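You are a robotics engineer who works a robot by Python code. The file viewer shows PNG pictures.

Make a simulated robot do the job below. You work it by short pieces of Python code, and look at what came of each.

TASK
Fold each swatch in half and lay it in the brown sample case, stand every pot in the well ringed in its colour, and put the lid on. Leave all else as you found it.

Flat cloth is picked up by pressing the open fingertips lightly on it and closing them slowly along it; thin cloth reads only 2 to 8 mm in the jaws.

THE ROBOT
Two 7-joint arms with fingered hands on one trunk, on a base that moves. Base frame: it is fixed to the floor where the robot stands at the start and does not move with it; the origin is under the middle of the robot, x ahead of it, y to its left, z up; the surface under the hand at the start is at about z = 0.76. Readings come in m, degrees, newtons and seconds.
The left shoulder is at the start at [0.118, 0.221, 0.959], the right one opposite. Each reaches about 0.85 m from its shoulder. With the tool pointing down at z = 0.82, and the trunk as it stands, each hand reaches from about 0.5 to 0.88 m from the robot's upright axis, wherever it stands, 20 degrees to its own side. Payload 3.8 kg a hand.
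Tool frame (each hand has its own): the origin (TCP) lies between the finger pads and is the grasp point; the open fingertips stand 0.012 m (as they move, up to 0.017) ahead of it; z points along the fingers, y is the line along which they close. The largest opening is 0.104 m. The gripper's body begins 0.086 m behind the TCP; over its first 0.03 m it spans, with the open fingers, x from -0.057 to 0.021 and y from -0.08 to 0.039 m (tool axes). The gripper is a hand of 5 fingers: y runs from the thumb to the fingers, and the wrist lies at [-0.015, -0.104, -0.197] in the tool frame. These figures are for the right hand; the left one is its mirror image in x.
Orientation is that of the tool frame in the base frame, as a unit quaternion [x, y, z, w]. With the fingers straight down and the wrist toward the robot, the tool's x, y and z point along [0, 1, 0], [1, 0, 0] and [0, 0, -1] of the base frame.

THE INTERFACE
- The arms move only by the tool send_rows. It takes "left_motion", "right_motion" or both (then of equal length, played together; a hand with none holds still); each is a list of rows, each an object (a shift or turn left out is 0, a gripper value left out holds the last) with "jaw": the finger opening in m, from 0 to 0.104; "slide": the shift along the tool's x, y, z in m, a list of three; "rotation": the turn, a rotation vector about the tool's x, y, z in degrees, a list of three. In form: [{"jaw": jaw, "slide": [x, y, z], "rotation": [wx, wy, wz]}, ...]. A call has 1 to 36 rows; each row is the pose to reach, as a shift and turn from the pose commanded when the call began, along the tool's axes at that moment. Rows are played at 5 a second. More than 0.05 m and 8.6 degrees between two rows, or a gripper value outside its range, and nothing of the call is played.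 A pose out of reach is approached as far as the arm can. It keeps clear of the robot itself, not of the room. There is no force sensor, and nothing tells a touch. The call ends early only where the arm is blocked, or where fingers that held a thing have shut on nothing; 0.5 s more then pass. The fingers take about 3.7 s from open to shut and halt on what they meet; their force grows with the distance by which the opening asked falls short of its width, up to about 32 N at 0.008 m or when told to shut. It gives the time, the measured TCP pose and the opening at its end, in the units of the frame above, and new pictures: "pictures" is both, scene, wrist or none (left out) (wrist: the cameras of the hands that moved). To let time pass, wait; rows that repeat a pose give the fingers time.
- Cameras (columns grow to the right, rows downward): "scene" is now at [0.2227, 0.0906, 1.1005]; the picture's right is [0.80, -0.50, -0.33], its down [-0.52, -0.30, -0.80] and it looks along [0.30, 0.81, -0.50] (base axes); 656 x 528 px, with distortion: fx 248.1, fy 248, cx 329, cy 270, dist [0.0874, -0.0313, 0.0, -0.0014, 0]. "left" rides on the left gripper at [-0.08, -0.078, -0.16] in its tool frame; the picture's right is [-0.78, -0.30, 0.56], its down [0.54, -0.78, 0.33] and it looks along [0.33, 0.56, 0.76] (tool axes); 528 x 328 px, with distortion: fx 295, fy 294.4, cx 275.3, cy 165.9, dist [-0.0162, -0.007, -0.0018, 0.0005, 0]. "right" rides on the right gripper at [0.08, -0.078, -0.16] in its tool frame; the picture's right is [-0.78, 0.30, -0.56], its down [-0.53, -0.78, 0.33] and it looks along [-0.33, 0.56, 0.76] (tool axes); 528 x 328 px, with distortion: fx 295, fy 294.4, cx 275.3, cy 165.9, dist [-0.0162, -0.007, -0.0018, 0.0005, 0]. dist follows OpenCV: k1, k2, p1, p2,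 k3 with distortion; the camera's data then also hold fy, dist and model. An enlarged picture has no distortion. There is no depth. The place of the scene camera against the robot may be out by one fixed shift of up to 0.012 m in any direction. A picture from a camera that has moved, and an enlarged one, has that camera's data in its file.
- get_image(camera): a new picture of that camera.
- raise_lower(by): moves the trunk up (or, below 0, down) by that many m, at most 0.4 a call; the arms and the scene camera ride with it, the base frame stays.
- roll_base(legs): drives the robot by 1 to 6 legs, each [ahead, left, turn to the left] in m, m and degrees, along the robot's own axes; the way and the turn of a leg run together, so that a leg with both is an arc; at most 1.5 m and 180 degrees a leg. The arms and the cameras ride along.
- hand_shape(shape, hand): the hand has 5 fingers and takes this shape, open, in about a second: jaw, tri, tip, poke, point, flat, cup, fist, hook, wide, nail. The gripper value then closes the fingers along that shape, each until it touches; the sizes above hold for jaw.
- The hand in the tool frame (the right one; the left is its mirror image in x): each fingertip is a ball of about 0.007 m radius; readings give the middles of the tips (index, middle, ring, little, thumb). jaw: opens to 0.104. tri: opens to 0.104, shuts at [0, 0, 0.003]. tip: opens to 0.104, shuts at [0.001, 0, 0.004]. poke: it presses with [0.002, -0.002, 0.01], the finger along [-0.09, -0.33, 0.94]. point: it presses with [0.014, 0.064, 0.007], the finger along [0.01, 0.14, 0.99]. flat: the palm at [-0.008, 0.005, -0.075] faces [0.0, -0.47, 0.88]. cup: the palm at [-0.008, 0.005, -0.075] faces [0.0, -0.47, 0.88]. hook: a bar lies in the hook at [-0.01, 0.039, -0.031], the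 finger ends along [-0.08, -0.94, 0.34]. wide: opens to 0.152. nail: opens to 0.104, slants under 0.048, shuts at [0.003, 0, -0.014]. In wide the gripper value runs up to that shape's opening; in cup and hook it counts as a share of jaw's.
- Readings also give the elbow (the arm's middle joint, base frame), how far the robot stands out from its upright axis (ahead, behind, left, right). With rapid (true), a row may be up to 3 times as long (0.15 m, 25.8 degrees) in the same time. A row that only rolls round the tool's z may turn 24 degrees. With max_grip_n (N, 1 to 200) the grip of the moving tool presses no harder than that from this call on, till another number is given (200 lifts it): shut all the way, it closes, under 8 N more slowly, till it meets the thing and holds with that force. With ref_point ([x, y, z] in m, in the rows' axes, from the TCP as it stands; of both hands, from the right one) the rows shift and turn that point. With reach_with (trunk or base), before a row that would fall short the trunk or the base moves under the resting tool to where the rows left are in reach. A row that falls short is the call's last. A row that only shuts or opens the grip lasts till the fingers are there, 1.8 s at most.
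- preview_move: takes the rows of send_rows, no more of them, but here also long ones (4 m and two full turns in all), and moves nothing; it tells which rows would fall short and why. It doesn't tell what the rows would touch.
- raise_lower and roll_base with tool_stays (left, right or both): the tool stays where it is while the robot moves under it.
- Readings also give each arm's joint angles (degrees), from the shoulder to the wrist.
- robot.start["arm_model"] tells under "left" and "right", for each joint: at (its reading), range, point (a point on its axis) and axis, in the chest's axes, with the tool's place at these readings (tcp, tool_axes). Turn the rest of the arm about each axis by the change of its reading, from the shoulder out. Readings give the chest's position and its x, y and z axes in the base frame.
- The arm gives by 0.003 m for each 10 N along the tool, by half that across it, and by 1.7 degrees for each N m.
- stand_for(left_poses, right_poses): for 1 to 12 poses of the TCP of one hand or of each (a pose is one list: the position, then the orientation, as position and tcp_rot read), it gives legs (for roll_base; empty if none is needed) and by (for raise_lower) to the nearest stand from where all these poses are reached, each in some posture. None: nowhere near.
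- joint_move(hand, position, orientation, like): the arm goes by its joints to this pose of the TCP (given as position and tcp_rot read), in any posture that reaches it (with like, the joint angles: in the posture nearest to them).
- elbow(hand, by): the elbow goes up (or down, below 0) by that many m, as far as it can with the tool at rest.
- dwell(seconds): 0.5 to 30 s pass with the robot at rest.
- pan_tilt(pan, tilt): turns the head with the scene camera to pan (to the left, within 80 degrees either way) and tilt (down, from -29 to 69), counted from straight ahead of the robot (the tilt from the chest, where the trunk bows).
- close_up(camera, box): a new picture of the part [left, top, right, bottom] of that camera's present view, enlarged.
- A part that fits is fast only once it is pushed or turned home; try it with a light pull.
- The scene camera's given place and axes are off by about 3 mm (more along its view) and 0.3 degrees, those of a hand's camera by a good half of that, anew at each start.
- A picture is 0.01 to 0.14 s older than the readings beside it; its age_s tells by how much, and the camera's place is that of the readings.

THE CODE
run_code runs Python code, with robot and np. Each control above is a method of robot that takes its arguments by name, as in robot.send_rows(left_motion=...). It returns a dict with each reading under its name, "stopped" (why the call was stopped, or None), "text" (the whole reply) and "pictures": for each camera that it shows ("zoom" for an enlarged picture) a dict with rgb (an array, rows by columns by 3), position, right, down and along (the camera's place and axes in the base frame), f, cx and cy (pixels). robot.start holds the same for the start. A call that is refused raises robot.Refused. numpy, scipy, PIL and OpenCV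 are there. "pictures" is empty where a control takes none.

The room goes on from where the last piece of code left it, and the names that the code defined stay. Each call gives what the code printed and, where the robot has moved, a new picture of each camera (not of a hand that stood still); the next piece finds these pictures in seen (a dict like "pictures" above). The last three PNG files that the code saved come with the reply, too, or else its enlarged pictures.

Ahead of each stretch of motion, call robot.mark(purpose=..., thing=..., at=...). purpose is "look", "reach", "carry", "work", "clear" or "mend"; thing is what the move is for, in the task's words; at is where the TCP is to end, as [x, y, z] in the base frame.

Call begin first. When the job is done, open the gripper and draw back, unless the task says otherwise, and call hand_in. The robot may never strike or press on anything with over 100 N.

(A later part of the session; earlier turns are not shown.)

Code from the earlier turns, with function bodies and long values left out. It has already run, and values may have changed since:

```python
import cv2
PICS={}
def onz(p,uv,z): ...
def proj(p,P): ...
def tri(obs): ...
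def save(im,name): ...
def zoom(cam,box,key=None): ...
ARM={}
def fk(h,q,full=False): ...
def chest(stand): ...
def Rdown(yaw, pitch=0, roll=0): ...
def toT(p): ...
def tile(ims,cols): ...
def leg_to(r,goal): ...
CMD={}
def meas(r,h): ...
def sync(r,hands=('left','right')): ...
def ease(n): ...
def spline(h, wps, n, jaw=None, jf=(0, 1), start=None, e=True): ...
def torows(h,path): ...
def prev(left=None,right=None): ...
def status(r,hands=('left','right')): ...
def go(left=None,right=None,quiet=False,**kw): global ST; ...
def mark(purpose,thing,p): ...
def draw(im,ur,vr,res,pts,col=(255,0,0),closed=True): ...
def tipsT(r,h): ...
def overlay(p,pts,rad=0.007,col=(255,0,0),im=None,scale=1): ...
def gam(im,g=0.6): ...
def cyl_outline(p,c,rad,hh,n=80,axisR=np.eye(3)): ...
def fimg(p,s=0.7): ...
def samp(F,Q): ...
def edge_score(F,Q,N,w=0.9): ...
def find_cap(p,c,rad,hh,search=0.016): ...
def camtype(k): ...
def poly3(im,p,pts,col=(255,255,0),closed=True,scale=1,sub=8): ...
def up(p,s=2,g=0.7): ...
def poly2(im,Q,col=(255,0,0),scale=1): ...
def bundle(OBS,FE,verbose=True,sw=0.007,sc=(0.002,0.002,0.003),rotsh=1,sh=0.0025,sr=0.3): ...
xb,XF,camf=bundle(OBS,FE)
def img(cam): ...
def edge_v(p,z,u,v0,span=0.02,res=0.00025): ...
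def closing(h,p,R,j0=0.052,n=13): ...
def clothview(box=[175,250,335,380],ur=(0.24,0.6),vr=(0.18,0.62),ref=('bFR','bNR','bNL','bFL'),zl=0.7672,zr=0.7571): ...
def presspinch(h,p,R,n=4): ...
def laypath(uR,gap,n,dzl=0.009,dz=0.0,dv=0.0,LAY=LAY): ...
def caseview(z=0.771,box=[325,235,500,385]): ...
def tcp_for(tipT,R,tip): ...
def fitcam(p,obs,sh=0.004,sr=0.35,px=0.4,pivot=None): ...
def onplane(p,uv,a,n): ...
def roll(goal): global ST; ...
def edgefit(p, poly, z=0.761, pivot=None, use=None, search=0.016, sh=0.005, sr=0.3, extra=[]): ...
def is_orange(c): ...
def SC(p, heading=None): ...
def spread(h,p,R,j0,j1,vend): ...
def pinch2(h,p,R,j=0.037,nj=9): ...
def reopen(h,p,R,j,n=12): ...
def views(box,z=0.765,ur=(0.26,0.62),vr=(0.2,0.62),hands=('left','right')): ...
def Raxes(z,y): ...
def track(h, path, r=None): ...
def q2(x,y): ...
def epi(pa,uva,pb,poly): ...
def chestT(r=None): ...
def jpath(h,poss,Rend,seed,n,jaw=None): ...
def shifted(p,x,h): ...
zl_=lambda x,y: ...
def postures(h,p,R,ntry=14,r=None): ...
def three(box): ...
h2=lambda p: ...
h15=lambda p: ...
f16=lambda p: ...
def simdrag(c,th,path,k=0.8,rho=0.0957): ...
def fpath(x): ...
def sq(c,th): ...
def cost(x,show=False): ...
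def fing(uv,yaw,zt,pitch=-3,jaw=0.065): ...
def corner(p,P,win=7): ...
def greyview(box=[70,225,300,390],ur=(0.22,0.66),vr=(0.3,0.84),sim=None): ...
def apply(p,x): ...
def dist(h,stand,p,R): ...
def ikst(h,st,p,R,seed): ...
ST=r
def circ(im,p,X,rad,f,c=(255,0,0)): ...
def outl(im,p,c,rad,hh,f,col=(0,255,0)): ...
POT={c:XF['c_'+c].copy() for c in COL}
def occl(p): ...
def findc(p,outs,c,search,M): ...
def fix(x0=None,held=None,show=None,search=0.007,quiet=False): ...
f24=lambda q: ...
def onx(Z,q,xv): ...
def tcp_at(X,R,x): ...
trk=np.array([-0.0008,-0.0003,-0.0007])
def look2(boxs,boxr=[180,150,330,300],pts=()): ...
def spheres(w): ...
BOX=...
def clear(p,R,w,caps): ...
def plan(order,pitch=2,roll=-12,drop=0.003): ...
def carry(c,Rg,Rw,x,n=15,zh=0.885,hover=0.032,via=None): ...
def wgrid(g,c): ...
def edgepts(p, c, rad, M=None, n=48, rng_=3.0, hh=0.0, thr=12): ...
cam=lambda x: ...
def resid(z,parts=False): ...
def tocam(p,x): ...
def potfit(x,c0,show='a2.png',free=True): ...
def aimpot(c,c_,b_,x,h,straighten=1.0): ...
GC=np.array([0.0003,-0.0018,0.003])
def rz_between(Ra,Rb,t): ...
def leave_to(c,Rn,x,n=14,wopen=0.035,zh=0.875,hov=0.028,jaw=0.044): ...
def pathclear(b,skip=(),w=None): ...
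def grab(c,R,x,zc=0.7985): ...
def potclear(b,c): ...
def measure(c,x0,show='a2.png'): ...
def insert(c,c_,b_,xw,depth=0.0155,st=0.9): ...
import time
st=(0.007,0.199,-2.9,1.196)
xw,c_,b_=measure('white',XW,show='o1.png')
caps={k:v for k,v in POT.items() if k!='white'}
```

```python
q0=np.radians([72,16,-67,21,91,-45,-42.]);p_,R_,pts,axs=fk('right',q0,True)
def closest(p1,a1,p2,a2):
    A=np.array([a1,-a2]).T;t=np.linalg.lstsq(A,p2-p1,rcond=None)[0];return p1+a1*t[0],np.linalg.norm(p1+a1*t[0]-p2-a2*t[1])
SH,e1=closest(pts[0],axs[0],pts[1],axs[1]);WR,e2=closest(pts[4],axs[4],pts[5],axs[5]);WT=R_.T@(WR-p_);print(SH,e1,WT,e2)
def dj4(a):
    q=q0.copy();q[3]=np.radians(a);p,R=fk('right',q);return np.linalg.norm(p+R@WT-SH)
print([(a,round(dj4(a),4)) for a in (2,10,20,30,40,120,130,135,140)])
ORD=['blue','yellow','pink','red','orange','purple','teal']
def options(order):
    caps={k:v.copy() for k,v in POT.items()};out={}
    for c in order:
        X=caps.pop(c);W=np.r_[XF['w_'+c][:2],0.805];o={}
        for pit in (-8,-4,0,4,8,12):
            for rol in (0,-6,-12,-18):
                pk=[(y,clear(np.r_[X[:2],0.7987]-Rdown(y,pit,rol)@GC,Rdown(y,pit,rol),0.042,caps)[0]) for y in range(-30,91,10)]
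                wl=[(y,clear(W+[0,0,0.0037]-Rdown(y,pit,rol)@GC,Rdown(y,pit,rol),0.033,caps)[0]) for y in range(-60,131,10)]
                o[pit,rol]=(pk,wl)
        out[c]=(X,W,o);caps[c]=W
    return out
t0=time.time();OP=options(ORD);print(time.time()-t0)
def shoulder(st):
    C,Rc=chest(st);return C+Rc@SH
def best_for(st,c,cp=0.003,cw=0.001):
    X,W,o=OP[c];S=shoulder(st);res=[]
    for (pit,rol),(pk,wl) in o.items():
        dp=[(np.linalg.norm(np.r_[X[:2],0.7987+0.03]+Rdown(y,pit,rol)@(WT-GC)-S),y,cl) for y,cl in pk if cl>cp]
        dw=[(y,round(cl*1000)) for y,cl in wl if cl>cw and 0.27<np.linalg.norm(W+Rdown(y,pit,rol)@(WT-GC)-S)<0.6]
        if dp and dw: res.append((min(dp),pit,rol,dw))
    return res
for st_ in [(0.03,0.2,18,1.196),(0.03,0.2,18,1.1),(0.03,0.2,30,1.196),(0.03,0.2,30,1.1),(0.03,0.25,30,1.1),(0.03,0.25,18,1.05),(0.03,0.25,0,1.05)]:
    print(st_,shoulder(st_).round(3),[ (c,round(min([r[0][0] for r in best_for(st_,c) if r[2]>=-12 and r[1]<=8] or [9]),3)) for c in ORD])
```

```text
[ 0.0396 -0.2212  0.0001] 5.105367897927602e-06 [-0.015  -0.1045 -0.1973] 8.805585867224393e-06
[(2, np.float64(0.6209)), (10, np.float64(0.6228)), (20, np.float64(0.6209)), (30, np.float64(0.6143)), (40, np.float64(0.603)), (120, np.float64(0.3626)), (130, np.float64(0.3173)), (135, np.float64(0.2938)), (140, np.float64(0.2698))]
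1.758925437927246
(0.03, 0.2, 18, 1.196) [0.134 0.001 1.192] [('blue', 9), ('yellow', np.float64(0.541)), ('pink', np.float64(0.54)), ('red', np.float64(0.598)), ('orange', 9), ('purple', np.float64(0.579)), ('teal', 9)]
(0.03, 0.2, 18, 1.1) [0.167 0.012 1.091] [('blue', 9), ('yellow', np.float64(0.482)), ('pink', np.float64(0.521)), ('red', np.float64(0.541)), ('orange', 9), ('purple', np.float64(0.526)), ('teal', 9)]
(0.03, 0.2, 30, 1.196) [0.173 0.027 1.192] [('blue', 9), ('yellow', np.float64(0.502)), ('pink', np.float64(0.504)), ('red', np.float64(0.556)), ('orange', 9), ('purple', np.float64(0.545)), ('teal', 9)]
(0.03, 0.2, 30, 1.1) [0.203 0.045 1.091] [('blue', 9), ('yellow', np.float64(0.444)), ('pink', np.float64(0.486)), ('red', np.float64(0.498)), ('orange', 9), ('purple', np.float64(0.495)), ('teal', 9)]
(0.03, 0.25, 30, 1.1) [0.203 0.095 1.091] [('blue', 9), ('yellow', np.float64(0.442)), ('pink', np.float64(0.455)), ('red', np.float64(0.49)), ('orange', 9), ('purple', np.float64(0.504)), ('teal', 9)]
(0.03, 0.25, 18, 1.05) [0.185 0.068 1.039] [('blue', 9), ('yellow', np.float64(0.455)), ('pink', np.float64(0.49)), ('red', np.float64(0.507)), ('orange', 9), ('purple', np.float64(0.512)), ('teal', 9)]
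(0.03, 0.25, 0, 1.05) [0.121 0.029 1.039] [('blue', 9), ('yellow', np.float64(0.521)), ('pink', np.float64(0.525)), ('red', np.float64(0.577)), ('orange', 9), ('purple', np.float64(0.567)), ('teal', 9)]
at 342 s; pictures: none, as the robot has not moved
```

```python
for c in ORD:
    X,W,o=OP[c];print(c,'pick yaws',list(range(-30,91,10)),' well yaws -60..130')
    for k in [(-4,0),(0,0),(4,0),(8,0),(0,-6),(4,-6),(8,-6)]:
        pk,wl=o[k];print('%9s'%(k,),''.join('%4d'%round(1000*v) for y,v in pk),' |',''.join('%3d'%round(1000*v) for y,v in wl))
```

```text
blue pick yaws [-30, -20, -10, 0, 10, 20, 30, 40, 50, 60, 70, 80, 90]  well yaws -60..130
  (-4, 0)   11   9   8   9   8   8   9  13  18  23  28  29  32  |  -8 -7 -6 -6 -7 -7 -6 -7 -7 -6 -5 -2 -4 -5 -6 -6 -6 -5 -4 -1
   (0, 0)   13  10  10  11  10   9  11  14  18  24  29  30  32  |  -8 -6 -4 -4 -5 -5 -4 -5 -5 -4 -3 -3 -6 -8 -8 -8 -8 -7 -5 -3
   (4, 0)   14  12  11  12  12  11  12  15  19  24  29  32  32  |  -7 -6 -3 -3 -4 -4 -3 -4 -4 -4 -2 -5 -7 -9-10-10-10 -9 -7 -5
   (8, 0)   15  13  12  14  13  12  13  16  20  24  30  33  30  |  -5 -4 -2 -2 -2 -2 -1 -2 -3 -2 -4 -7 -8-10-10-10-10-10 -8 -7
  (0, -6)   12   9   9  11  10  10  12  15  19  24  30  35  35  |  -7 -6 -4 -5 -5 -5 -5 -5 -5 -4 -2 -2 -5 -7 -8 -8 -8 -8 -6 -3
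  (4, -6)   13  11  10  12  12  12  13  16  20  25  30  35  33  |  -6 -4 -2 -4 -4 -4 -3 -3 -3 -3 -1 -4 -6 -9-10-10-10 -9 -7 -5
  (8, -6)   14  12  12  14  13  13  14  16  20  25  30  35  31  |  -4 -3 -1 -3 -3 -3 -2 -2 -2 -1 -3 -7 -8 -9-10-10-10-10 -8 -8
yellow pick yaws [-30, -20, -10, 0, 10, 20, 30, 40, 50, 60, 70, 80, 90]  well yaws -60..130
  (-4, 0)    9   4   1   0   1   1   0   1   4   9  15  15  14  |   9 11 14 13 10  8  8  9 10  7  5  3  2  2  2  3  2  1  2  3
   (0, 0)   10   5   2   1   3   2   1   2   5  10  15  13  11  |   8 10 13 11  8  6  6  6  8  8  6  4  3  3  3  4  3  3  3  4
   (4, 0)   10   6   4   3   4   4   3   3   6  10  14  10   8  |   7  9 12 10  6  4  3  4  7  9  7  5  5  4  4  5  4  4  4  5
   (8, 0)   11   7   5   4   5   5   4   4   7  11  12   8   6  |   6  8 11  8  4  2  1  2  5  9  8  7  6  6  6  7  6  6  6  7
  (0, -6)    9   4   1   1   2   3   2   3   6  11  16  13  11  |   8 10 13 12  9  6  6  6  8  8  5  3  3  2  2  3  4  3  4  4
  (4, -6)   10   6   3   3   4   4   3   4   7  11  15  11   9  |   7  9 12 11  7  4  3  4  6  8  6  5  4  4  4  4  5  5  5  6
  (8, -6)   10   6   4   3   5   5   4   5   8  11  13   9   6  |   6  8 10  9  5  2  1  2  4  8  7  6  5  5  5  6  7  7  7  7
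pink pick yaws [-30, -20, -10, 0, 10, 20, 30, 40, 50, 60, 70, 80, 90]  well yaws -60..130
  (-4, 0)   21  15  10   6   3   3   4   3   3   5   8  13  19  |  -8 -7 -5 -2  3  7  8  9 10  7  3 -1 -3 -5 -6 -6 -6 -5 -3  0
   (0, 0)   22  16  11   7   5   4   6   4   4   6   9  14  19  |  -7 -6 -3  0  4  6  6  6  8  5  1 -2 -5 -7 -8 -8 -8 -7 -5 -2
   (4, 0)   22  16  12   8   6   6   8   6   6   7  10  15  20  |  -6 -5 -3  1  4  4  3  4  7  3 -1 -4 -6 -9-10-10-10 -8 -6 -4
   (8, 0)   22  17  12   9   7   7   9   7   7   8  11  15  20  |  -5 -3 -1  1  4  2  1  2  5  2 -3 -7 -8 -9-10-10-10 -9 -8 -7
  (0, -6)   20  15  10   6   4   4   6   5   5   7  10  15  20  |  -7 -5 -2  1  5  6  6  6  8  6  2 -1 -4 -7 -8 -8 -8 -7 -6 -3
  (4, -6)   21  15  11   7   5   5   7   6   6   8  11  15  20  |  -5 -4 -2  2  6  4  3  4  6  5  0 -4 -6 -8-10-10-10 -9 -7 -5
  (8, -6)   21  16  12   8   6   7   8   8   7   9  12  16  20  |  -4 -2  0  3  5  2  1  2  4  3 -2 -6 -8 -9-10-10-10 -9 -8 -8
red pick yaws [-30, -20, -10, 0, 10, 20, 30, 40, 50, 60, 70, 80, 90]  well yaws -60..130
  (-4, 0)    2   0  -1   0  -1   0  -1  -5  -7  -8  -7  -4   0  |   1 -2 -5 -6 -7 -7 -6 -7 -7 -7 -5 -3  1  2  2  3  2  2  2  3
   (0, 0)    4   2   2   3   2   2   1  -3  -5  -6  -6  -4   0  |   2 -1 -3 -4 -5 -5 -4 -5 -5 -5 -3 -1  2  3  3  4  3  3  3  3
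   (4, 0)    6   5   5   5   4   5   4   0  -3  -5  -5  -3   0  |   4  0 -2 -4 -4 -4 -3 -4 -4 -4 -2  0  3  5  5  5  5  5  5  1
   (8, 0)    9   8   8   8   7   7   7   2  -1  -3  -4  -3   0  |   4  1 -1 -2 -3 -3 -2 -3 -3 -2 -1  1  4  6  4  3  4  6  4 -1
  (0, -6)    2   1   1   3   2   3   4   0  -1  -2  -1   1   5  |   1 -2 -4 -5 -6 -6 -5 -5 -5 -4 -2  0  3  3  3  4  4  4  4  4
  (4, -6)    4   3   4   5   5   6   7   3   1   0   0   2   5  |   2 -1 -3 -4 -5 -4 -3 -4 -4 -3 -1  1  4  4  4  5  6  5  6  2
  (8, -6)    7   6   7   8   8   9  10   6   3   2   1   2   5  |   3  0 -2 -3 -4 -3 -2 -2 -2 -1  0  2  5  5  4  3  3  5  6  0
orange pick yaws [-30, -20, -10, 0, 10, 20, 30, 40, 50, 60, 70, 80, 90]  well yaws -60..130
  (-4, 0)  -11 -11 -11 -11 -11 -11 -11 -10 -10 -10 -10 -10 -10  |   9 11  8  5  3  3  5  3  3  4  5  3  2  2  2  3  2  2  2  3
   (0, 0)  -10 -10 -10 -10 -10 -10 -10 -10 -10 -10 -10 -10 -10  |   8 10  9  6  5  5  5  5  5  6  6  4  3  3  3  4  3  3  3  4
   (4, 0)   -8  -9  -9  -8  -9  -9 -10 -10 -10 -10 -10 -10 -10  |   7 10  9  7  6  4  3  4  6  7  7  6  5  4  5  5  5  4  5  5
   (8, 0)   -5  -6  -6  -5  -6  -6  -7 -10 -10 -10 -10 -10 -10  |   6  8 10  8  4  2  1  2  5  8  8  7  6  6  6  7  6  6  6  7
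  (0, -6)  -11 -11 -10 -10 -10 -10 -10 -10 -10 -10 -10 -10  -9  |   8 11  8  5  4  5  5  5  5  6  5  4  3  2  3  3  4  4  4  5
  (4, -6)  -10 -10 -10  -8  -9  -8  -7 -10 -10 -10 -10 -10  -9  |   7 10  9  6  5  4  3  4  6  7  6  5  4  4  4  5  5  5  5  6
  (8, -6)   -7  -8  -7  -6  -6  -5  -4  -8 -10 -10 -10 -10  -9  |   6  8  9  7  5  2  1  2  4  7  8  6  5  5  5  6  7  7  7  8
purple pick yaws [-30, -20, -10, 0, 10, 20, 30, 40, 50, 60, 70, 80, 90]  well yaws -60..130
  (-4, 0)    2   0   0   1   0   0  -1  -5  -7  -7  -6  -4   0  |  -8 -7 -5 -2  2  3  5  3  3  4  2 -1 -4 -5 -6 -6 -6 -5 -3 -1
   (0, 0)    4   3   2   3   2   3   2  -2  -5  -6  -5  -3   0  |  -8 -6 -4 -1  3  5  5  5  5  4  1 -3 -5 -7 -8 -8 -8 -7 -5 -2
   (4, 0)    7   5   5   6   5   5   5   0  -3  -4  -4  -3   0  |  -7 -5 -3  0  4  4  3  4  6  3 -2 -5 -7 -9-10-10-10 -9 -6 -4
   (8, 0)    9   8   8   9   8   8   7   3  -1  -2  -3  -2   0  |  -5 -4 -2  1  4  2  1  2  5  1 -4 -7 -8-10-10-10-10 -9 -8 -7
  (0, -6)    2   1   2   3   3   4   4   1  -1  -1  -1   2   5  |  -7 -5 -3  1  4  5  5  5  5  6  2 -2 -5 -7 -8 -8 -8 -8 -6 -3
  (4, -6)    5   4   4   6   6   7   7   4   1   0   1   2   5  |  -6 -4 -2  1  5  4  3  4  6  4  0 -4 -6 -8-10-10-10 -9 -7 -5
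  (8, -6)    7   7   7   9   9  10  10   6   4   2   2   3   5  |  -4 -3  0  2  5  2  1  2  4  3 -2 -6 -8 -9-10-10-10-10 -8 -8
teal pick yaws [-30, -20, -10, 0, 10, 20, 30, 40, 50, 60, 70, 80, 90]  well yaws -60..130
  (-4, 0)  -11 -11 -11 -11 -11 -11 -11 -10 -10 -10 -10 -10 -10  |   7  3 -1 -3 -5 -5 -6 -5 -5 -3  0  2  1  1  1  2  1  1 -1 -4
   (0, 0)  -10 -10 -10 -10 -10 -10 -10 -10 -10 -10 -10 -10 -10  |   5  1 -2 -5 -7 -8 -8 -8 -7 -5 -2  1  3  2  3  3  3  2  0 -3
   (4, 0)   -8  -9 -10  -9 -10  -9 -10 -10 -10 -10 -10 -10 -10  |   3 -1 -4 -6 -8-10-10-10 -8 -6 -4 -1  4  4  4  5  4  4  1 -2
   (8, 0)   -5  -6  -7  -6  -7  -7  -7 -10 -10 -10 -10 -10 -10  |   2 -3 -7 -8 -9-10-10-10 -9 -8 -7 -3  2  6  4  4  4  5  2 -1
  (0, -6)  -11 -11 -11 -10 -10 -10 -10 -10 -10 -10 -10 -10  -9  |   7  2 -1 -4 -6 -8 -8 -8 -7 -5 -2  0  2  2  2  3  3  3 -1 -4
  (4, -6)  -10 -10 -10  -9  -9  -8  -7 -10 -10 -10 -10 -10  -9  |   5  0 -4 -5 -8 -9-10-10 -9 -6 -5 -2  2  3  3  4  5  4  0 -3
  (8, -6)   -7  -8  -7  -6  -6  -5  -4  -8 -10 -10 -10 -10  -9  |   4 -2 -6 -8 -8-10-10-10 -9 -8 -8 -4  1  5  5  4  4  5  1 -2
at 342 s; pictures: none, as the robot has not moved
```

```python
for c in ['blue','red','orange','purple','teal']:
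    X,W,o=OP[c];print(c,'pick yaws',list(range(-30,91,10)),' well yaws -60..130')
    for k in [(0,-12),(4,-12),(8,-12),(12,-12),(0,-18),(4,-18),(8,-18),(12,-18),(12,0),(12,-6)]:
        pk,wl=o[k];print('%9s'%(k,),''.join('%4d'%round(1000*v) for y,v in pk),' |',''.join('%3d'%round(1000*v) for y,v in wl))
```

```text
blue pick yaws [-30, -20, -10, 0, 10, 20, 30, 40, 50, 60, 70, 80, 90]  well yaws -60..130
 (0, -12)   10   8   8  10  11  11  13  16  20  25  30  35  35  |  -7 -5 -6 -7 -7 -7 -5 -4 -4 -3 -1 -1 -5 -7 -8 -9 -9 -8 -7 -4
 (4, -12)   12  10  10  12  12  12  13  16  20  25  30  35  34  |  -5 -3 -4 -4 -5 -4 -3 -3 -3 -2  0 -4 -6 -8-10-10-10-10 -8 -6
 (8, -12)   13  11  11  13  14  13  14  17  20  25  30  35  32  |  -4 -2 -2 -4 -4 -3 -2 -1 -1  0 -1 -6 -8 -9-10-10-10-10 -9 -8
(12, -12)   15  13  13  14  15  14  15  17  21  25  30  35  30  |  -3 -2 -1 -2 -3 -2 -1  0  0  0 -2 -8-11-11-10-10-10-10-11-11
 (0, -18)    8   7   8  10  11  11  13  16  20  25  30  35  36  |  -6 -5 -7 -8 -8 -8 -6 -4 -4 -2  0 -1 -4 -7 -8 -9 -9 -9 -8 -5
 (4, -18)   10   9   9  12  13  13  14  17  20  25  30  35  34  |  -4 -4 -5 -6 -6 -5 -4 -2 -2 -1  1 -3 -6 -8-10-10-10-10 -9 -6
 (8, -18)   12  10  11  13  14  14  15  17  21  25  30  35  33  |  -3 -2 -3 -4 -5 -4 -2  0 -1  0  0 -5 -8 -9-10-10-10-10 -9 -9
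(12, -18)   13  12  12  14  15  15  15  18  21  25  30  35  32  |  -2 -1 -2 -3 -3 -3 -1  0  0  1 -1 -6-11-11-11-10-10-10-11-11
  (12, 0)   16  14  14  15  14  13  14  17  20  25  30  32  28  |  -4 -3 -1  0 -1  0  1 -1 -1 -1 -6-10-11-10-10-10-10-11-11-10
 (12, -6)   15  13  13  15  15  14  15  17  20  25  30  34  29  |  -4 -2  0 -1 -2 -1  0  0 -1  0 -4 -9-11-11-10-10-10-10-11-11
red pick yaws [-30, -20, -10, 0, 10, 20, 30, 40, 50, 60, 70, 80, 90]  well yaws -60..130
 (0, -12)    0  -1   0   3   3   5   6   4   3   3   4   6  10  |  -1 -4 -6 -7 -7 -7 -6 -5 -4 -3 -2  1  3  2  2  3  5  5  5  5
 (4, -12)    2   2   3   5   6   8  10   7   5   5   5   7  10  |   0 -2 -4 -5 -5 -5 -3 -3 -3 -2  0  2  4  3  3  4  6  6  6  3
 (8, -12)    5   5   6   8   9  10  13  10   8   6   7   8  10  |   2 -1 -3 -4 -4 -4 -2 -1 -1 -1  1  3  5  5  5  3  3  4  8  2
(12, -12)    7   7   9  11  12  14  16  13  10   8   8   8  10  |   3  0 -2 -3 -3 -2 -1  0  0  0  1  4  6  6  2  0  0  2  6  1
 (0, -18)   -2  -2   0   3   4   6   9   8   7   8   9  12  16  |  -2 -5 -7 -8 -8 -8 -6 -4 -4 -3 -1  2  2  2  2  3  4  6  6  6
 (4, -18)    0   1   2   5   7   9  12  11  10  10  11  13  16  |  -1 -4 -5 -6 -6 -6 -4 -3 -2 -1  1  3  3  3  3  4  5  6  7  5
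 (8, -18)    3   3   5   8  10  12  15  14  12  12  12  13  16  |   0 -2 -3 -5 -5 -4 -3 -1 -1  0  1  4  4  4  4  3  2  3  6  3
(12, -18)    5   6   8  11  13  15  17  17  15  14  14  14  16  |   2 -1 -3 -4 -4 -3 -2  0  0  1  2  4  6  5  3  0 -1  1  4  3
  (12, 0)   12  11  11  12  11  10  10   5   1  -1  -2  -2   0  |   5  3  1 -1 -1 -1  0 -1 -1 -1  0  2  5  4  1  0  1  4  3 -2
 (12, -6)    9   9  10  11  11  12  13   9   5   3   3   3   5  |   4  2  0 -1 -2 -1  0 -1 -1  0  1  3  6  5  2  0  1  3  5 -1
orange pick yaws [-30, -20, -10, 0, 10, 20, 30, 40, 50, 60, 70, 80, 90]  well yaws -60..130
 (0, -12)  -11 -11 -11 -10 -10  -9  -8 -10 -10 -10 -10  -8  -4  |   8 10  6  4  3  4  5  5  6  7  5  3  2  2  2  3  4  4  5  5
 (4, -12)  -10 -10 -10  -9  -8  -6  -4  -7  -9  -9  -9  -7  -4  |   7  9  8  5  5  4  3  3  5  8  6  4  3  3  3  4  5  6  6  7
 (8, -12)   -9  -9  -8  -6  -5  -3  -1  -4  -6  -7  -7  -6  -7  |   6  8  9  6  6  3  1  1  3  6  7  6  5  4  5  5  7  8  8  8
(12, -12)   -7  -6  -5  -3  -2   0   2  -1  -4  -5  -6  -6  -9  |   4  6  8  8  4  0 -1 -1  0  4  8  7  6  6  6  7  8  9 10 10
 (0, -18)  -11 -11 -11 -10 -10  -8  -5  -6  -7  -6  -5  -2  -2  |   8  9  5  3  2  4  5  5  6  7  5  3  2  1  2  2  4  5  6  6
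 (4, -18)  -11 -11 -10  -9  -7  -5  -2  -3  -4  -4  -3  -2  -4  |   7  9  6  4  4  5  3  3  4  7  6  4  3  2  3  3  5  7  7  8
 (8, -18)  -10 -10  -9  -6  -4  -2   1   0  -2  -2  -2  -4  -7  |   6  7  8  6  5  3  1  1  2  4  7  5  4  4  4  5  6  8  9  9
(12, -18)   -9  -8  -6  -3  -1   1   3   3   1   0   0  -5  -8  |   4  6  7  7  5  1 -1 -2 -1  2  7  6  6  5  5  6  7  9 11 11
  (12, 0)   -2  -3  -3  -2  -3  -3  -4  -9 -10 -10 -10 -10 -10  |   5  7 10  6  2  0 -1  0  2  7 10  9  8  8  8  8  8  8  8  8
 (12, -6)   -4  -5  -4  -2  -2  -2  -1  -5  -8 -10 -10 -10  -9  |   5  7  9  8  3  0 -1 -1  1  5  9  8  7  7  7  8  9  8  9  9
purple pick yaws [-30, -20, -10, 0, 10, 20, 30, 40, 50, 60, 70, 80, 90]  well yaws -60..130
 (0, -12)    0   0   1   3   4   5   7   4   3   3   4   7  11  |  -6 -4 -2  2  3  4  5  5  6  7  3 -1 -4 -7 -8 -8 -8 -8 -7 -4
 (4, -12)    3   3   4   6   7   8  10   7   6   5   6   8  11  |  -5 -3 -1  3  5  4  3  3  5  6  1 -3 -5 -8-10-10-10-10 -8 -6
 (8, -12)    5   5   6   9  10  11  13  10   8   7   7   8  11  |  -4 -2  0  3  6  3  1  1  3  5 -1 -6 -8 -9-10-10-10-10 -8 -8
(12, -12)    8   8   9  12  13  14  16  13  11   9   8   9  11  |  -3 -1  1  3  4  0 -1 -1  0  4 -2 -7-11-11-10-10-10-10-11-11
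 (0, -18)   -1  -1   0   3   4   7  10   8   8   8  10  13  16  |  -5 -3 -1  3  2  4  5  5  6  8  4  0 -4 -6 -8 -9 -9 -9 -7 -5
 (4, -18)    1   1   3   6   7  10  13  11  10  10  11  13  16  |  -4 -2  0  3  4  5  3  3  4  7  2 -3 -6 -7-10-10-10-10 -8 -6
 (8, -18)    3   4   5   8  10  12  16  14  13  12  13  14  16  |  -3 -2  1  4  5  3  1  1  2  4  0 -5 -8 -9-10-10-10-10 -9 -9
(12, -18)    6   6   8  11  13  15  17  18  15  14  14  15  16  |  -2 -1  1  4  5  1 -1 -2 -1  2  0 -6-11-11-11-10-10-10-11-11
  (12, 0)   12  11  11  12  11  11  10   5   2  -1  -2  -2   0  |  -4 -3 -1  2  2  0 -1  0  2  0 -5-10-11-11-10-10-10-11-11 -9
 (12, -6)   10  10  10  12  12  13  14   9   6   4   3   4   5  |  -3 -2  0  3  3  0 -1 -1  1  2 -4 -9-11-11-10-10-10-10-11-10
teal pick yaws [-30, -20, -10, 0, 10, 20, 30, 40, 50, 60, 70, 80, 90]  well yaws -60..130
 (0, -12)  -11 -11 -11 -10 -10  -9  -8 -10 -10 -10 -10  -8  -4  |   7  3  0 -4 -6 -8 -8 -8 -8 -6 -3 -1  2  1  1  2  4  1 -3 -6
 (4, -12)  -10 -10 -10  -9  -8  -7  -4  -7  -9 -10  -9  -7  -4  |   6  1 -3 -5 -7 -9-10-10 -9 -7 -6 -4  0  2  3  3  5  2 -2 -4
 (8, -12)   -9 -10  -8  -6  -5  -4  -1  -4  -7  -8  -8  -6  -4  |   5  0 -5 -8 -8-10-10-10-10 -8 -8 -6 -1  4  4  3  3  3  0 -3
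(12, -12)   -7  -7  -5  -3  -2  -1   1  -1  -4  -6  -6  -6  -4  |   4 -1 -7-11-11-11-10-10-11-11-11 -7 -2  3  2  1  1  2  1 -2
 (0, -18)  -11 -11 -11 -10 -10  -8  -5  -7  -7  -6  -5  -2   2  |   8  4  0 -3 -6 -8 -9 -9 -8 -7 -4 -2  1  1  1  2  3 -1 -5 -7
 (4, -18)  -11 -11 -10  -9  -7  -5  -2  -3  -4  -4  -3  -1   2  |   7  2 -2 -5 -7 -9-10-10 -9 -8 -6 -5 -1  2  2  3  4  0 -3 -5
 (8, -18)  -10 -10  -9  -6  -4  -2   1   0  -2  -2  -2  -1   2  |   5  1 -4 -8 -9-10-10-10-10 -9 -9 -7 -3  2  3  3  3  1 -2 -4
(12, -18)   -9  -8  -6  -3  -1   1   3   3   1   0  -1   0   2  |   3  0 -5-10-11-11-10-10-10-11-11 -9 -4  0  3  0  0  1  0 -3
  (12, 0)   -2  -3  -3  -2  -4  -4  -4  -9 -10 -10 -10 -10 -10  |   1 -5 -9-11-11-10-10-10-11-11 -9 -4  1  4  1  1  2  5  3  1
 (12, -6)   -5  -5  -4  -3  -3  -2  -1  -5  -9 -10 -10 -10  -9  |   3 -3 -8-11-11-10-10-10-11-11-10 -6  0  5  2  1  1  3  2 -1
at 342 s; pictures: none, as the robot has not moved
```

```python
Z=zoom('scene',[20,230,170,350]);save(gam(Z['rgb'],0.7),'o1.png');print(Z['rgb'].shape)
Z2=zoom('scene',[490,30,610,125]);save(gam(Z2['rgb'],0.7),'o2.png')
```

```text
(527, 656, 3)
at 342 s; pictures: o1.png, o2.png
```

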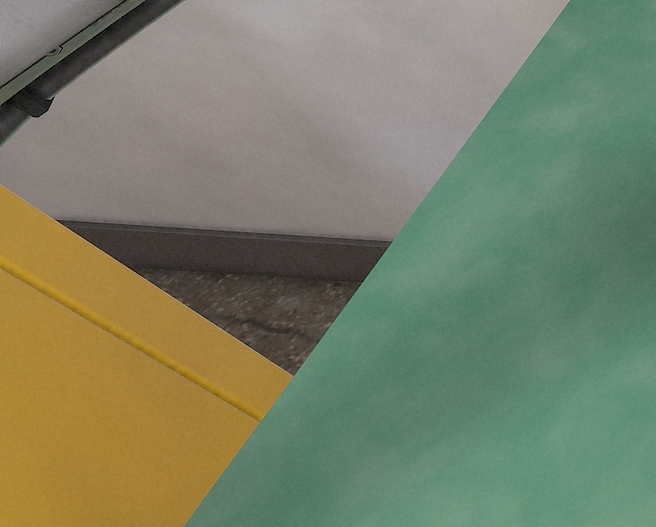

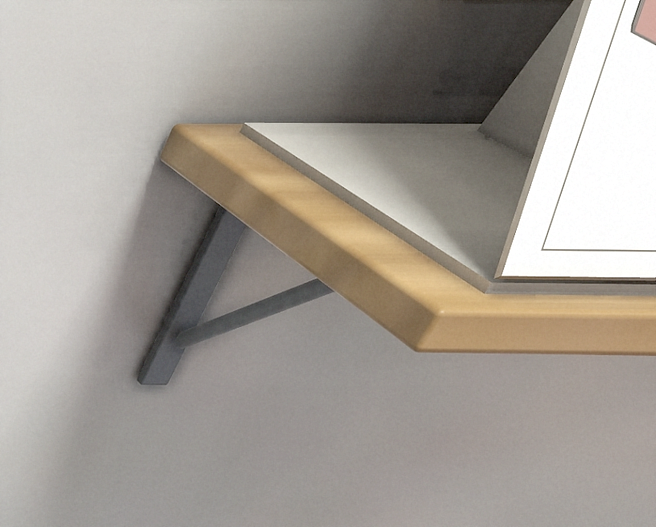

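```python
P=SC(Z);print(onz(P,[(140,267),(250,275),(358,282)],0.0))
for h in (0.08,0.1): print(h,onz(P,[(62,220),(390,240)],h))
Z3=zoom('scene',[335,185,455,245]);P3=SC(Z3);save(gam(Z3['rgb'],0.8),'o1.png');print(Z3['rgb'].shape)
for u in (0.86,0.87,0.88): print(u,proj(P3,np.array([[u,0.2,0.76],[u,-0.09,0.76]])))
print([k for k in PICS])
```

```text
[[ 0.8698  1.9713  0.    ]
 [ 0.8693  1.8045  0.    ]
 [ 0.8701  1.6439 -0.    ]]
0.08 [[0.8892 2.0296 0.08  ]
 [0.8925 1.5542 0.08  ]]
0.1 [[0.8769 1.9998 0.1   ]
 [0.88   1.5321 0.1   ]]
(527, 656, 3)
0.86 [[ 62.755  208.1739]
 [524.6583 228.3479]]
0.87 [[ 63.4122 198.5581]
 [522.0628 218.3912]]
0.88 [[ 64.0603 189.0747]
 [519.5037 208.5743]]
['s0', 'l0', 'r0', 's1', 's2', 'l2', 'r2', 's3', 'z3case', 'z3pots', 'z3sw', 'z3shelf', 'z3cart', 's4', 'z4', 's5', 's6', 'l6', 'r6', 'z6blue', 'z6case', 'z6lid', 'l7', 'r7', 's7', 'z7', 'zl7', 'zr7', 'z7pots', 'zl7pots', 'zl7case', 'l8', 'r8', 'l9', 'r9', 'z10', 'l11', 'r11', 'zs', 'zl', 'zr']
at 342 s; pictures: o1.png
```

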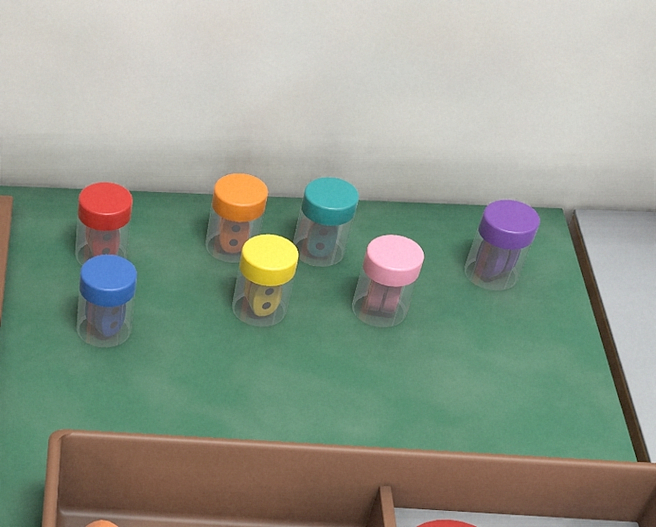

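```python
im=gam(Z3['rgb'],0.8).copy()
im=cv2.resize(im,None,fx=1.5,fy=1.5,interpolation=cv2.INTER_CUBIC)
for c in ORD: outl(im,P3,POT[c],0.0157,0.0112,1.5)
save(im,'o1.png')
print(onz(P3,[(20,187),(170,193),(450,204),(560,208)],0.76))
BOX[5]=((0.880,1.0),(-1,1),2.0)
OP=options(ORD)
for c in ['red','orange','purple','teal']:
    X,W,o=OP[c];print(c,'pick yaws',list(range(-30,91,10)),' well yaws -60..130')
    for k in [(0,0),(4,0),(8,0),(0,-6),(4,-6),(8,-6),(4,-12),(8,-12)]:
        pk,wl=o[k];print('%9s'%(k,),''.join('%4d'%round(1000*v) for y,v in pk),' |',''.join('%3d'%round(1000*v) for y,v in wl))
```

```text
[[ 0.8802  0.2287  0.76  ]
 [ 0.8806  0.1315  0.76  ]
 [ 0.8817 -0.0467  0.76  ]
 [ 0.8824 -0.1156  0.76  ]]
red pick yaws [-30, -20, -10, 0, 10, 20, 30, 40, 50, 60, 70, 80, 90]  well yaws -60..130
   (0, 0)   16  14  14  15  14  14  13   9   7   6   6   8  12  |   2 -1 -3 -4 -5 -5 -4 -5 -5 -5 -3 -1  2  3  3  4  3  3  3  3
   (4, 0)   18  17  17  17  16  17  16  12   9   7   7   9  12  |   4  0 -2 -4 -4 -4 -3 -4 -4 -4 -2  0  3  5  5  5  5  5  5  1
   (8, 0)   21  20  20  20  19  19  19  14  11   9   8   9  12  |   4  1 -1 -2 -3 -3 -2 -3 -3 -2 -1  1  4  6  4  3  4  6  4 -1
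  (0, -6)   14  13  13  15  14  15  16  12  11  10  11  13  17  |   1 -2 -4 -5 -6 -6 -5 -5 -5 -4 -2  0  3  3  3  4  4  4  4  4
  (4, -6)   16  15  16  17  17  18  19  15  13  12  12  14  17  |   2 -1 -3 -4 -5 -4 -3 -4 -4 -3 -1  1  4  4  4  5  6  5  6  2
  (8, -6)   19  18  19  20  20  21  22  18  15  14  13  14  17  |   3  0 -2 -3 -4 -3 -2 -2 -2 -1  0  2  5  5  4  3  3  5  6  0
 (4, -12)   14  14  15  17  18  20  22  19  17  17  17  19  20  |   0 -2 -4 -5 -5 -5 -3 -3 -3 -2  0  2  4  3  3  4  6  6  6  3
 (8, -12)   17  17  18  20  21  22  25  22  20  18  19  20  18  |   2 -1 -3 -4 -4 -4 -2 -1 -1 -1  1  3  5  5  5  3  3  4  8  2
orange pick yaws [-30, -20, -10, 0, 10, 20, 30, 40, 50, 60, 70, 80, 90]  well yaws -60..130
   (0, 0)    2   0   0   1   0   0  -1  -5  -7  -8  -8  -6  -2  |   8 10  9  6  5  5  5  5  5  6  6  4  3  3  3  4  3  3  3  4
   (4, 0)    4   3   3   4   3   3   2  -2  -5  -7  -7  -5  -4  |   7 10  9  7  6  4  3  4  6  7  7  6  5  4  5  5  5  4  5  5
   (8, 0)    7   6   6   7   6   6   5   0  -3  -5  -5  -6  -6  |   6  8 10  8  4  2  1  2  5  8  8  7  6  6  6  7  6  6  6  7
  (0, -6)    0  -1  -1   1   1   2   2  -1  -3  -4  -3  -1  -2  |   8 11  8  5  4  5  5  5  5  6  5  4  3  2  3  3  4  4  4  5
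  (4, -6)    2   1   2   4   3   4   5   1  -1  -2  -2  -3  -4  |   7 10  9  6  5  4  3  4  6  7  6  5  4  4  4  5  5  5  5  6
  (8, -6)    5   4   5   6   6   7   8   4   1   0  -1  -5  -6  |   6  8  9  7  5  2  1  2  4  7  8  6  5  5  5  6  7  7  7  8
 (4, -12)    0   0   1   3   4   6   8   5   3   3   1  -3  -4  |   7  9  8  5  5  4  3  3  5  8  6  4  3  3  3  4  5  6  6  7
 (8, -12)    3   3   4   6   7   9  11   8   6   5   0  -5  -7  |   6  8  9  6  6  3  1  1  3  6  7  6  5  4  5  5  7  8  8  8
purple pick yaws [-30, -20, -10, 0, 10, 20, 30, 40, 50, 60, 70, 80, 90]  well yaws -60..130
   (0, 0)   16  15  14  15  14  15  14  10   7   6   7   9  12  |  -8 -6 -4 -1  3  5  5  5  5  4  1 -3 -5 -7 -8 -8 -8 -7 -5 -2
   (4, 0)   19  17  17  18  17  17  17  12   9   8   8   9  12  |  -7 -5 -3  0  4  4  3  4  6  3 -2 -5 -7 -9-10-10-10 -9 -6 -4
   (8, 0)   21  20  20  21  20  20  19  15  11  10   9  10  12  |  -5 -4 -2  1  4  2  1  2  5  1 -4 -7 -8-10-10-10-10 -9 -8 -7
  (0, -6)   14  13  14  15  15  16  16  13  11  11  11  14  17  |  -7 -5 -3  1  4  5  5  5  5  6  2 -2 -5 -7 -8 -8 -8 -8 -6 -3
  (4, -6)   17  16  16  18  18  19  19  16  13  12  13  14  17  |  -6 -4 -2  1  5  4  3  4  6  4  0 -4 -6 -8-10-10-10 -9 -7 -5
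  (8, -6)   19  19  19  21  21  22  22  18  16  14  14  15  17  |  -4 -3  0  2  5  2  1  2  4  3 -2 -6 -8 -9-10-10-10-10 -8 -8
 (4, -12)   15  15  16  18  19  20  22  19  18  17  18  20  23  |  -5 -3 -1  3  5  4  3  3  5  6  1 -3 -5 -8-10-10-10-10 -8 -6
 (8, -12)   17  17  18  21  22  23  25  22  20  19  19  20  23  |  -4 -2  0  3  6  3  1  1  3  5 -1 -6 -8 -9-10-10-10-10 -8 -8
teal pick yaws [-30, -20, -10, 0, 10, 20, 30, 40, 50, 60, 70, 80, 90]  well yaws -60..130
   (0, 0)    2   0   0   1   0   0  -1  -5  -7  -8  -8  -6  -2  |   5  1 -2 -5 -7 -8 -8 -8 -7 -5 -2  1  3  2  3  3  3  2  0 -3
   (4, 0)    4   3   2   3   2   3   2  -2  -5  -7  -7  -5  -2  |   3 -1 -4 -6 -8-10-10-10 -8 -6 -4 -1  4  4  4  5  4  4  1 -2
   (8, 0)    7   6   5   6   5   5   5   0  -3  -5  -6  -5  -2  |   2 -3 -7 -8 -9-10-10-10 -9 -8 -7 -3  2  6  4  4  4  5  2 -1
  (0, -6)    0  -1  -1   1   0   1   2  -2  -4  -4  -3  -1   3  |   7  2 -1 -4 -6 -8 -8 -8 -7 -5 -2  0  2  2  2  3  3  3 -1 -4
  (4, -6)    2   1   2   3   3   4   5   1  -1  -2  -2   0   3  |   5  0 -4 -5 -8 -9-10-10 -9 -6 -5 -2  2  3  3  4  5  4  0 -3
  (8, -6)    5   4   5   6   6   7   8   4   1  -1  -1   0   3  |   4 -2 -6 -8 -8-10-10-10 -9 -8 -8 -4  1  5  5  4  4  5  1 -2
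 (4, -12)    0   0   1   3   4   5   8   5   3   2   3   5   8  |   6  1 -3 -5 -7 -9-10-10 -9 -7 -6 -4  0  2  3  3  5  2 -2 -4
 (8, -12)    3   2   4   6   7   8  11   8   5   4   4   6   8  |   5  0 -5 -8 -8-10-10-10-10 -8 -8 -6 -1  4  4  3  3  3  0 -3
at 342 s; pictures: o1.png
```

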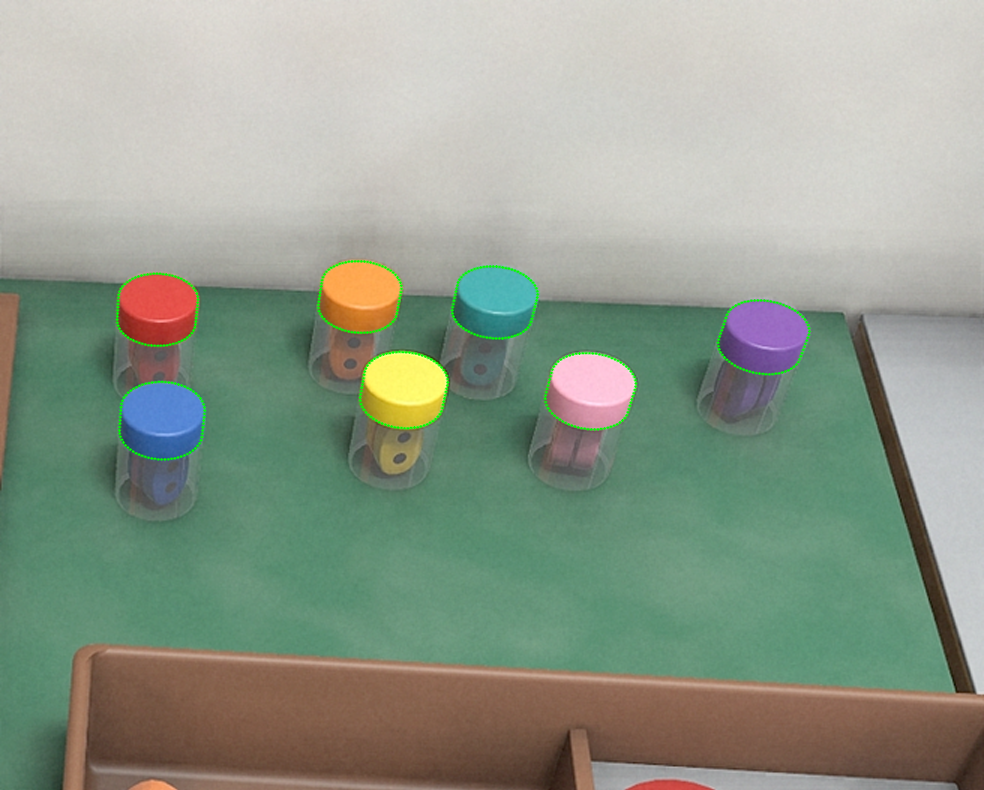

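```python
S=SC(img('scene'));print(S['position'])
print(onz(S,[(171,378),(174,420),(177,470),(178,485)],0.0))
TASK={'blue':(35,38,6,-8),'yellow':(50,38,6,-8),'pink':(30,25,4,-8),'red':(35,68,6,-8),'orange':(30,35,7,-9),'purple':(30,25,4,-8),'teal':(30,80,7,-9)}
def report(st_):
    Sh=shoulder(st_);s=''
    for c,(yk,yw,pit,rol) in TASK.items():
        X,W,o=OP[c];s+=' %s %.3f/%.3f'%(c[:3],np.linalg.norm(X+Rdown(yk,pit,rol)@(WT-GC)-Sh),np.linalg.norm(W+Rdown(yw,pit,rol)@(WT-GC)-Sh))
    print(st_,s)
for st_ in [(0.03,0.2,18,1.196),(0.03,0.2,22,1.196),(0.03,0.2,26,1.196),(0.03,0.2,18,1.15),(0.03,0.2,12,1.12),(0.03,0.2,5,1.08),(0.007,0.199,-2.9,1.0),(0.007,0.199,-2.9,0.96),(0.03,0.25,22,1.196)]: report(st_)
for k in ('s0','s1','s2','s3'):
    print(k,PICS[k]['position'],PICS[k]['along'])
save(tile([PICS['s0']['rgb'],PICS['s1']['rgb'],PICS['s2']['rgb'],PICS['s3']['rgb']],2),'o1.png')
```

```text
[0.1272 0.1926 1.3123]
[[0.4297 1.0109 0.    ]
 [0.2613 0.9105 0.    ]
 [0.0977 0.815  0.    ]
 [0.0546 0.7896 0.    ]]
(0.03, 0.2, 18, 1.196)  blu 0.556/0.404 yel 0.585/0.299 pin 0.572/0.301 red 0.618/0.438 ora 0.614/0.336 pur 0.616/0.343 tea 0.613/0.289
(0.03, 0.2, 22, 1.196)  blu 0.542/0.395 yel 0.573/0.292 pin 0.560/0.295 red 0.604/0.429 ora 0.601/0.327 pur 0.605/0.335 tea 0.600/0.284
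(0.03, 0.2, 26, 1.196)  blu 0.528/0.388 yel 0.561/0.285 pin 0.549/0.290 red 0.591/0.420 ora 0.588/0.320 pur 0.595/0.328 tea 0.588/0.282
(0.03, 0.2, 18, 1.15)  blu 0.523/0.370 yel 0.555/0.258 pin 0.542/0.262 red 0.587/0.406 ora 0.584/0.297 pur 0.588/0.306 tea 0.583/0.250
(0.03, 0.2, 12, 1.12)  blu 0.526/0.364 yel 0.556/0.247 pin 0.543/0.250 red 0.591/0.402 ora 0.586/0.289 pur 0.589/0.298 tea 0.585/0.234
(0.03, 0.2, 5, 1.08)  blu 0.531/0.359 yel 0.559/0.237 pin 0.545/0.240 red 0.596/0.399 ora 0.590/0.283 pur 0.590/0.291 tea 0.588/0.218
(0.007, 0.199, -2.9, 1.0)  blu 0.551/0.370 yel 0.578/0.246 pin 0.563/0.247 red 0.618/0.412 ora 0.610/0.294 pur 0.607/0.302 tea 0.606/0.217
(0.007, 0.199, -2.9, 0.96)  blu 0.539/0.360 yel 0.565/0.237 pin 0.551/0.239 red 0.605/0.401 ora 0.597/0.283 pur 0.594/0.293 tea 0.593/0.209
(0.03, 0.25, 22, 1.196)  blu 0.535/0.415 yel 0.576/0.309 pin 0.566/0.316 red 0.597/0.445 ora 0.600/0.341 pur 0.617/0.354 tea 0.604/0.311
s0 [0.2227 0.0906 1.1005] [ 0.2986  0.8137 -0.4986]
s1 [0.2227 0.0906 1.1006] [ 0.2986  0.8137 -0.4986]
s2 [0.0969 0.0908 1.3576] [ 0.4314  0.8137 -0.3896]
s3 [0.1259 0.0348 1.3168] [ 0.622   0.2784 -0.7319]
at 342 s; pictures: o1.png
```

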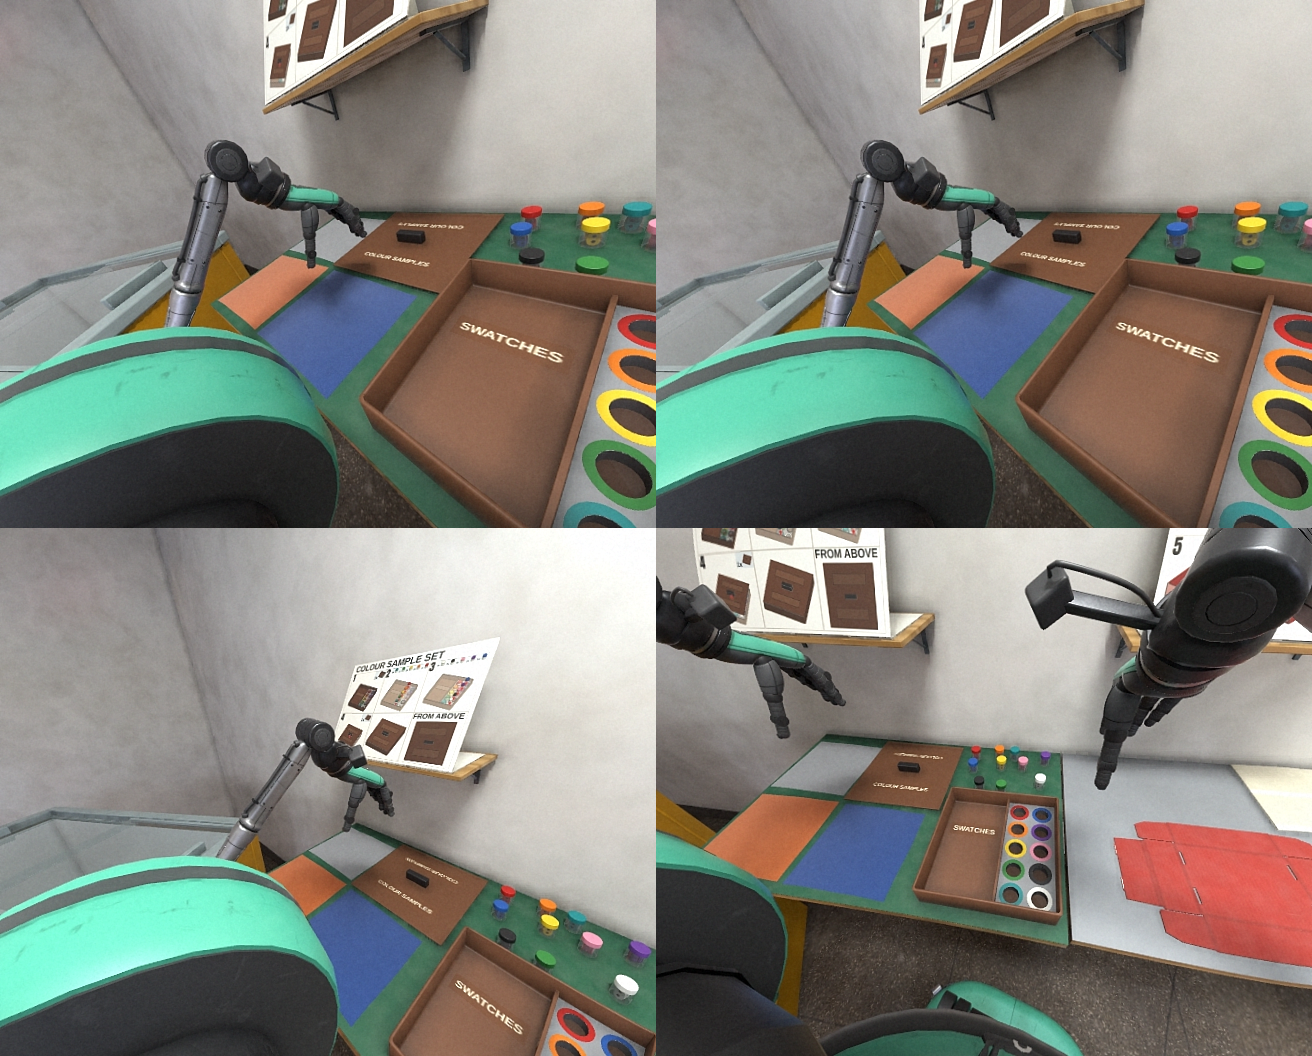

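```python
print(tri([(toT(PICS['s0']),(223,232)),(toT(PICS['s2']),(248,292))]))
print(tri([(toT(PICS['s0']),(35,271)),(toT(PICS['s2']),(68,282))]))
for st_ in [(0.03,0.23,22,1.196),(0.03,0.23,25,1.196),(0.03,0.22,24,1.21)]:
    report(st_)
st3=(0.03,0.23,24,1.196);report(st3)
for c,(yk,yw,pit,rol) in TASK.items():
    X,W,o=OP[c];Rk_,Rw_=Rdown(yk,pit,rol),Rdown(yw,pit,rol)
    a=ikst('right',st3,X-Rk_@GC,Rk_,[80,25,-95,40,90,-35,-10])
    q=a[0] if a else [80,25,-95,40,90,-35,-10];out=[]
    for t in np.linspace(0,1,9)[1:]:
        R=Rdown(yk+(yw-yk)*t,pit,rol);p=X+(W-X)*t+[0,0,0.08*np.sin(np.pi*t)**0.5 if t<1 else 0]
        o_=ikst('right',st3,p-R@GC,R,q)
        if o_ is None: out.append(None);continue
        q=o_[0];out.append(o_)
    print(c,a and (a[0].astype(int).tolist(),a[1]),'->',out[3] and out[3][0].astype(int).tolist(),'->',out[-1] and (out[-1][0].astype(int).tolist(),out[-1][1],out[-1][2]))
```

```text
(array([0.4822, 1.1033, 0.854 ]), [0.0101, 0.0101])
(array([-0.0865,  1.5796,  0.9654]), [0.0075, 0.0075])
(0.03, 0.23, 22, 1.196)  blu 0.537/0.407 yel 0.574/0.301 pin 0.563/0.307 red 0.600/0.438 ora 0.600/0.335 pur 0.612/0.346 tea 0.602/0.299
(0.03, 0.23, 25, 1.196)  blu 0.527/0.402 yel 0.566/0.297 pin 0.555/0.304 red 0.590/0.432 ora 0.591/0.330 pur 0.604/0.341 tea 0.593/0.298
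(0.03, 0.22, 24, 1.21)  blu 0.542/0.410 yel 0.577/0.307 pin 0.566/0.312 red 0.604/0.441 ora 0.604/0.341 pur 0.613/0.350 tea 0.605/0.305
(0.03, 0.23, 24, 1.196)  blu 0.530/0.403 yel 0.568/0.298 pin 0.558/0.305 red 0.593/0.434 ora 0.594/0.331 pur 0.607/0.343 tea 0.596/0.298
blue ([82, 53, -106, 74, 54, -25, 36], 41) -> [92, 87, -107, 107, 59, -31, 23] -> ([84, 105, -116, 110, 66, -11, 3], 31, array([ 0.22, -0.24,  1.19]))
yellow ([69, 59, -86, 59, 113, -27, -46], 51) -> [81, 96, -98, 114, 69, -27, 6] -> ([91, 119, -131, 134, 16, -20, 41], 10, array([ 0.15, -0.25,  1.18]))
pink ([78, 64, -101, 64, 90, -21, -5], 46) -> [89, 102, -104, 115, 57, -33, 25] -> ([93, 127, -131, 133, 21, -24, 41], 11, array([ 0.11, -0.25,  1.18]))
red ([78, 40, -98, 47, 85, -23, 0], 45) -> [88, 79, -101, 94, 91, -28, -16] -> ([83, 97, -113, 103, 134, -23, -80], 30, array([ 0.26, -0.23,  1.18]))
orange ([76, 47, -97, 46, 88, -21, -3], 44) -> [90, 87, -105, 106, 53, -32, 30] -> ([91, 109, -127, 127, 14, -22, 52], 17, array([ 0.2 , -0.25,  1.18]))
purple ([69, 56, -86, 37, 120, -29, -46], 35) -> [86, 97, -100, 101, 72, -30, 9] -> ([90, 115, -124, 124, 25, -24, 46], 20, array([ 0.17, -0.25,  1.18]))
teal ([73, 51, -92, 45, 99, -22, -19], 43) -> [82, 102, -100, 115, 94, -24, -28] -> ([88, 135, -132, 134, 117, -29, -98], 10, array([ 0.07, -0.24,  1.2 ]))
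at 342 s; pictures: none, as the robot has not moved
```

```python
p0,R0=CMD['right'][:2]
first=[[p0,R0,0.033]]
Rb=Rdown(35-27,6,-8)
b=first+spline('right',[(p0+[0.001,0.001,0.022],R0),(p0+[0.03,0.004,0.06],Rdown(38,2,-7)),(p0+[0.075,0.0,0.085],Rdown(20,5,-8))],7,jaw=0.044,jf=(0.45,1),start=first[0])
pathclear(b);track('right',b[1:]);prev(None,b)
print(leg_to(ST,(0.03,0.23,24)))
```

```text
clear mm [(-4, 'white'), (0, 'white'), 15, 34, 47, 57, 64, 68]
   right 3 [  95.   88. -116.  137.   45.  -38.   28.] elb [ 0.05 -0.32  1.18] wr [ 0.28 -0.1   1.07] 0.0001
   right 6 [  96.   83. -114.  136.   34.  -47.   50.] elb [ 0.08 -0.31  1.18] wr [ 0.29 -0.08  1.08] 0.0
every row is in reach
right fingertips at the last pose, as now bent (base frame): [[0.426, 0.045, 0.89], [0.434, 0.029, 0.893], [0.414, 0.01, 0.962], [0.418, -0.001, 0.968], [0.396, 0.016, 0.889]]
[0.0281, 0.0264, 26.9]
at 342 s; pictures: scene
```

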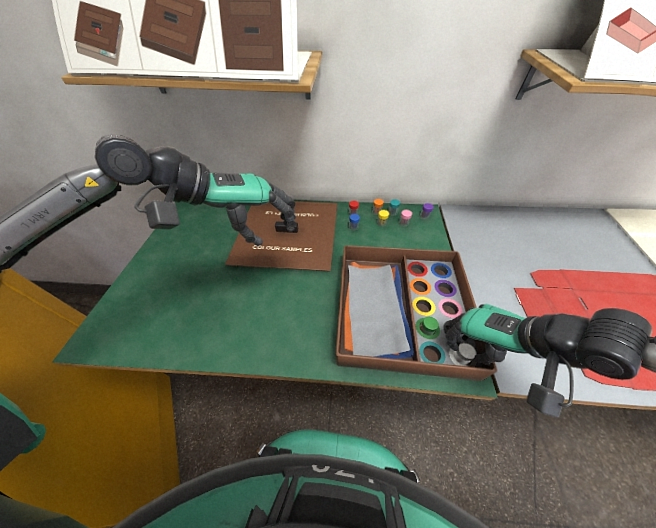

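```python
first=[[p0,R0,0.034]]
b=first+spline('right',[(p0+[0.0,0.0,0.022],R0),(p0+[0.03,0.004,0.06],Rdown(38,2,-7)),(p0+[0.075,0.0,0.085],Rdown(20,5,-8))],7,jaw=0.044,jf=(0.45,1),start=first[0])
mark('clear','white pot',b[-1][0]);r=go(None,b)
Z=zoom('scene',[395,245,505,385]);save(gam(Z['rgb'],0.8),'o1.png')
```

```text
t 345.0 stopped None [("right joints allow a turn about the tool's z of", [120.0, -220.0])]
right p [ 0.4126 -0.0541  0.8948] err mm [-0.4 -0.5 -0. ] rot err [ 0.   0.3 -0.4] w 0.0434 q [93.3, 83.0, -110.7, 136.0, 34.8, -47.2, 50.2] elb [ 0.08 -0.32  1.18]
   tips [[0.0091, 0.0297, 0.0041], [-0.0089, 0.0293, 0.0051], [-0.0253, -0.007, -0.0562], [-0.0375, -0.0082, -0.0623], [0.0002, -0.0302, 0.0024]]
chest [0.0048 0.1971 1.1955] base [ 0.0074  0.1992 -2.9   ]
at 345 s; pictures: scene, right, o1.png
```

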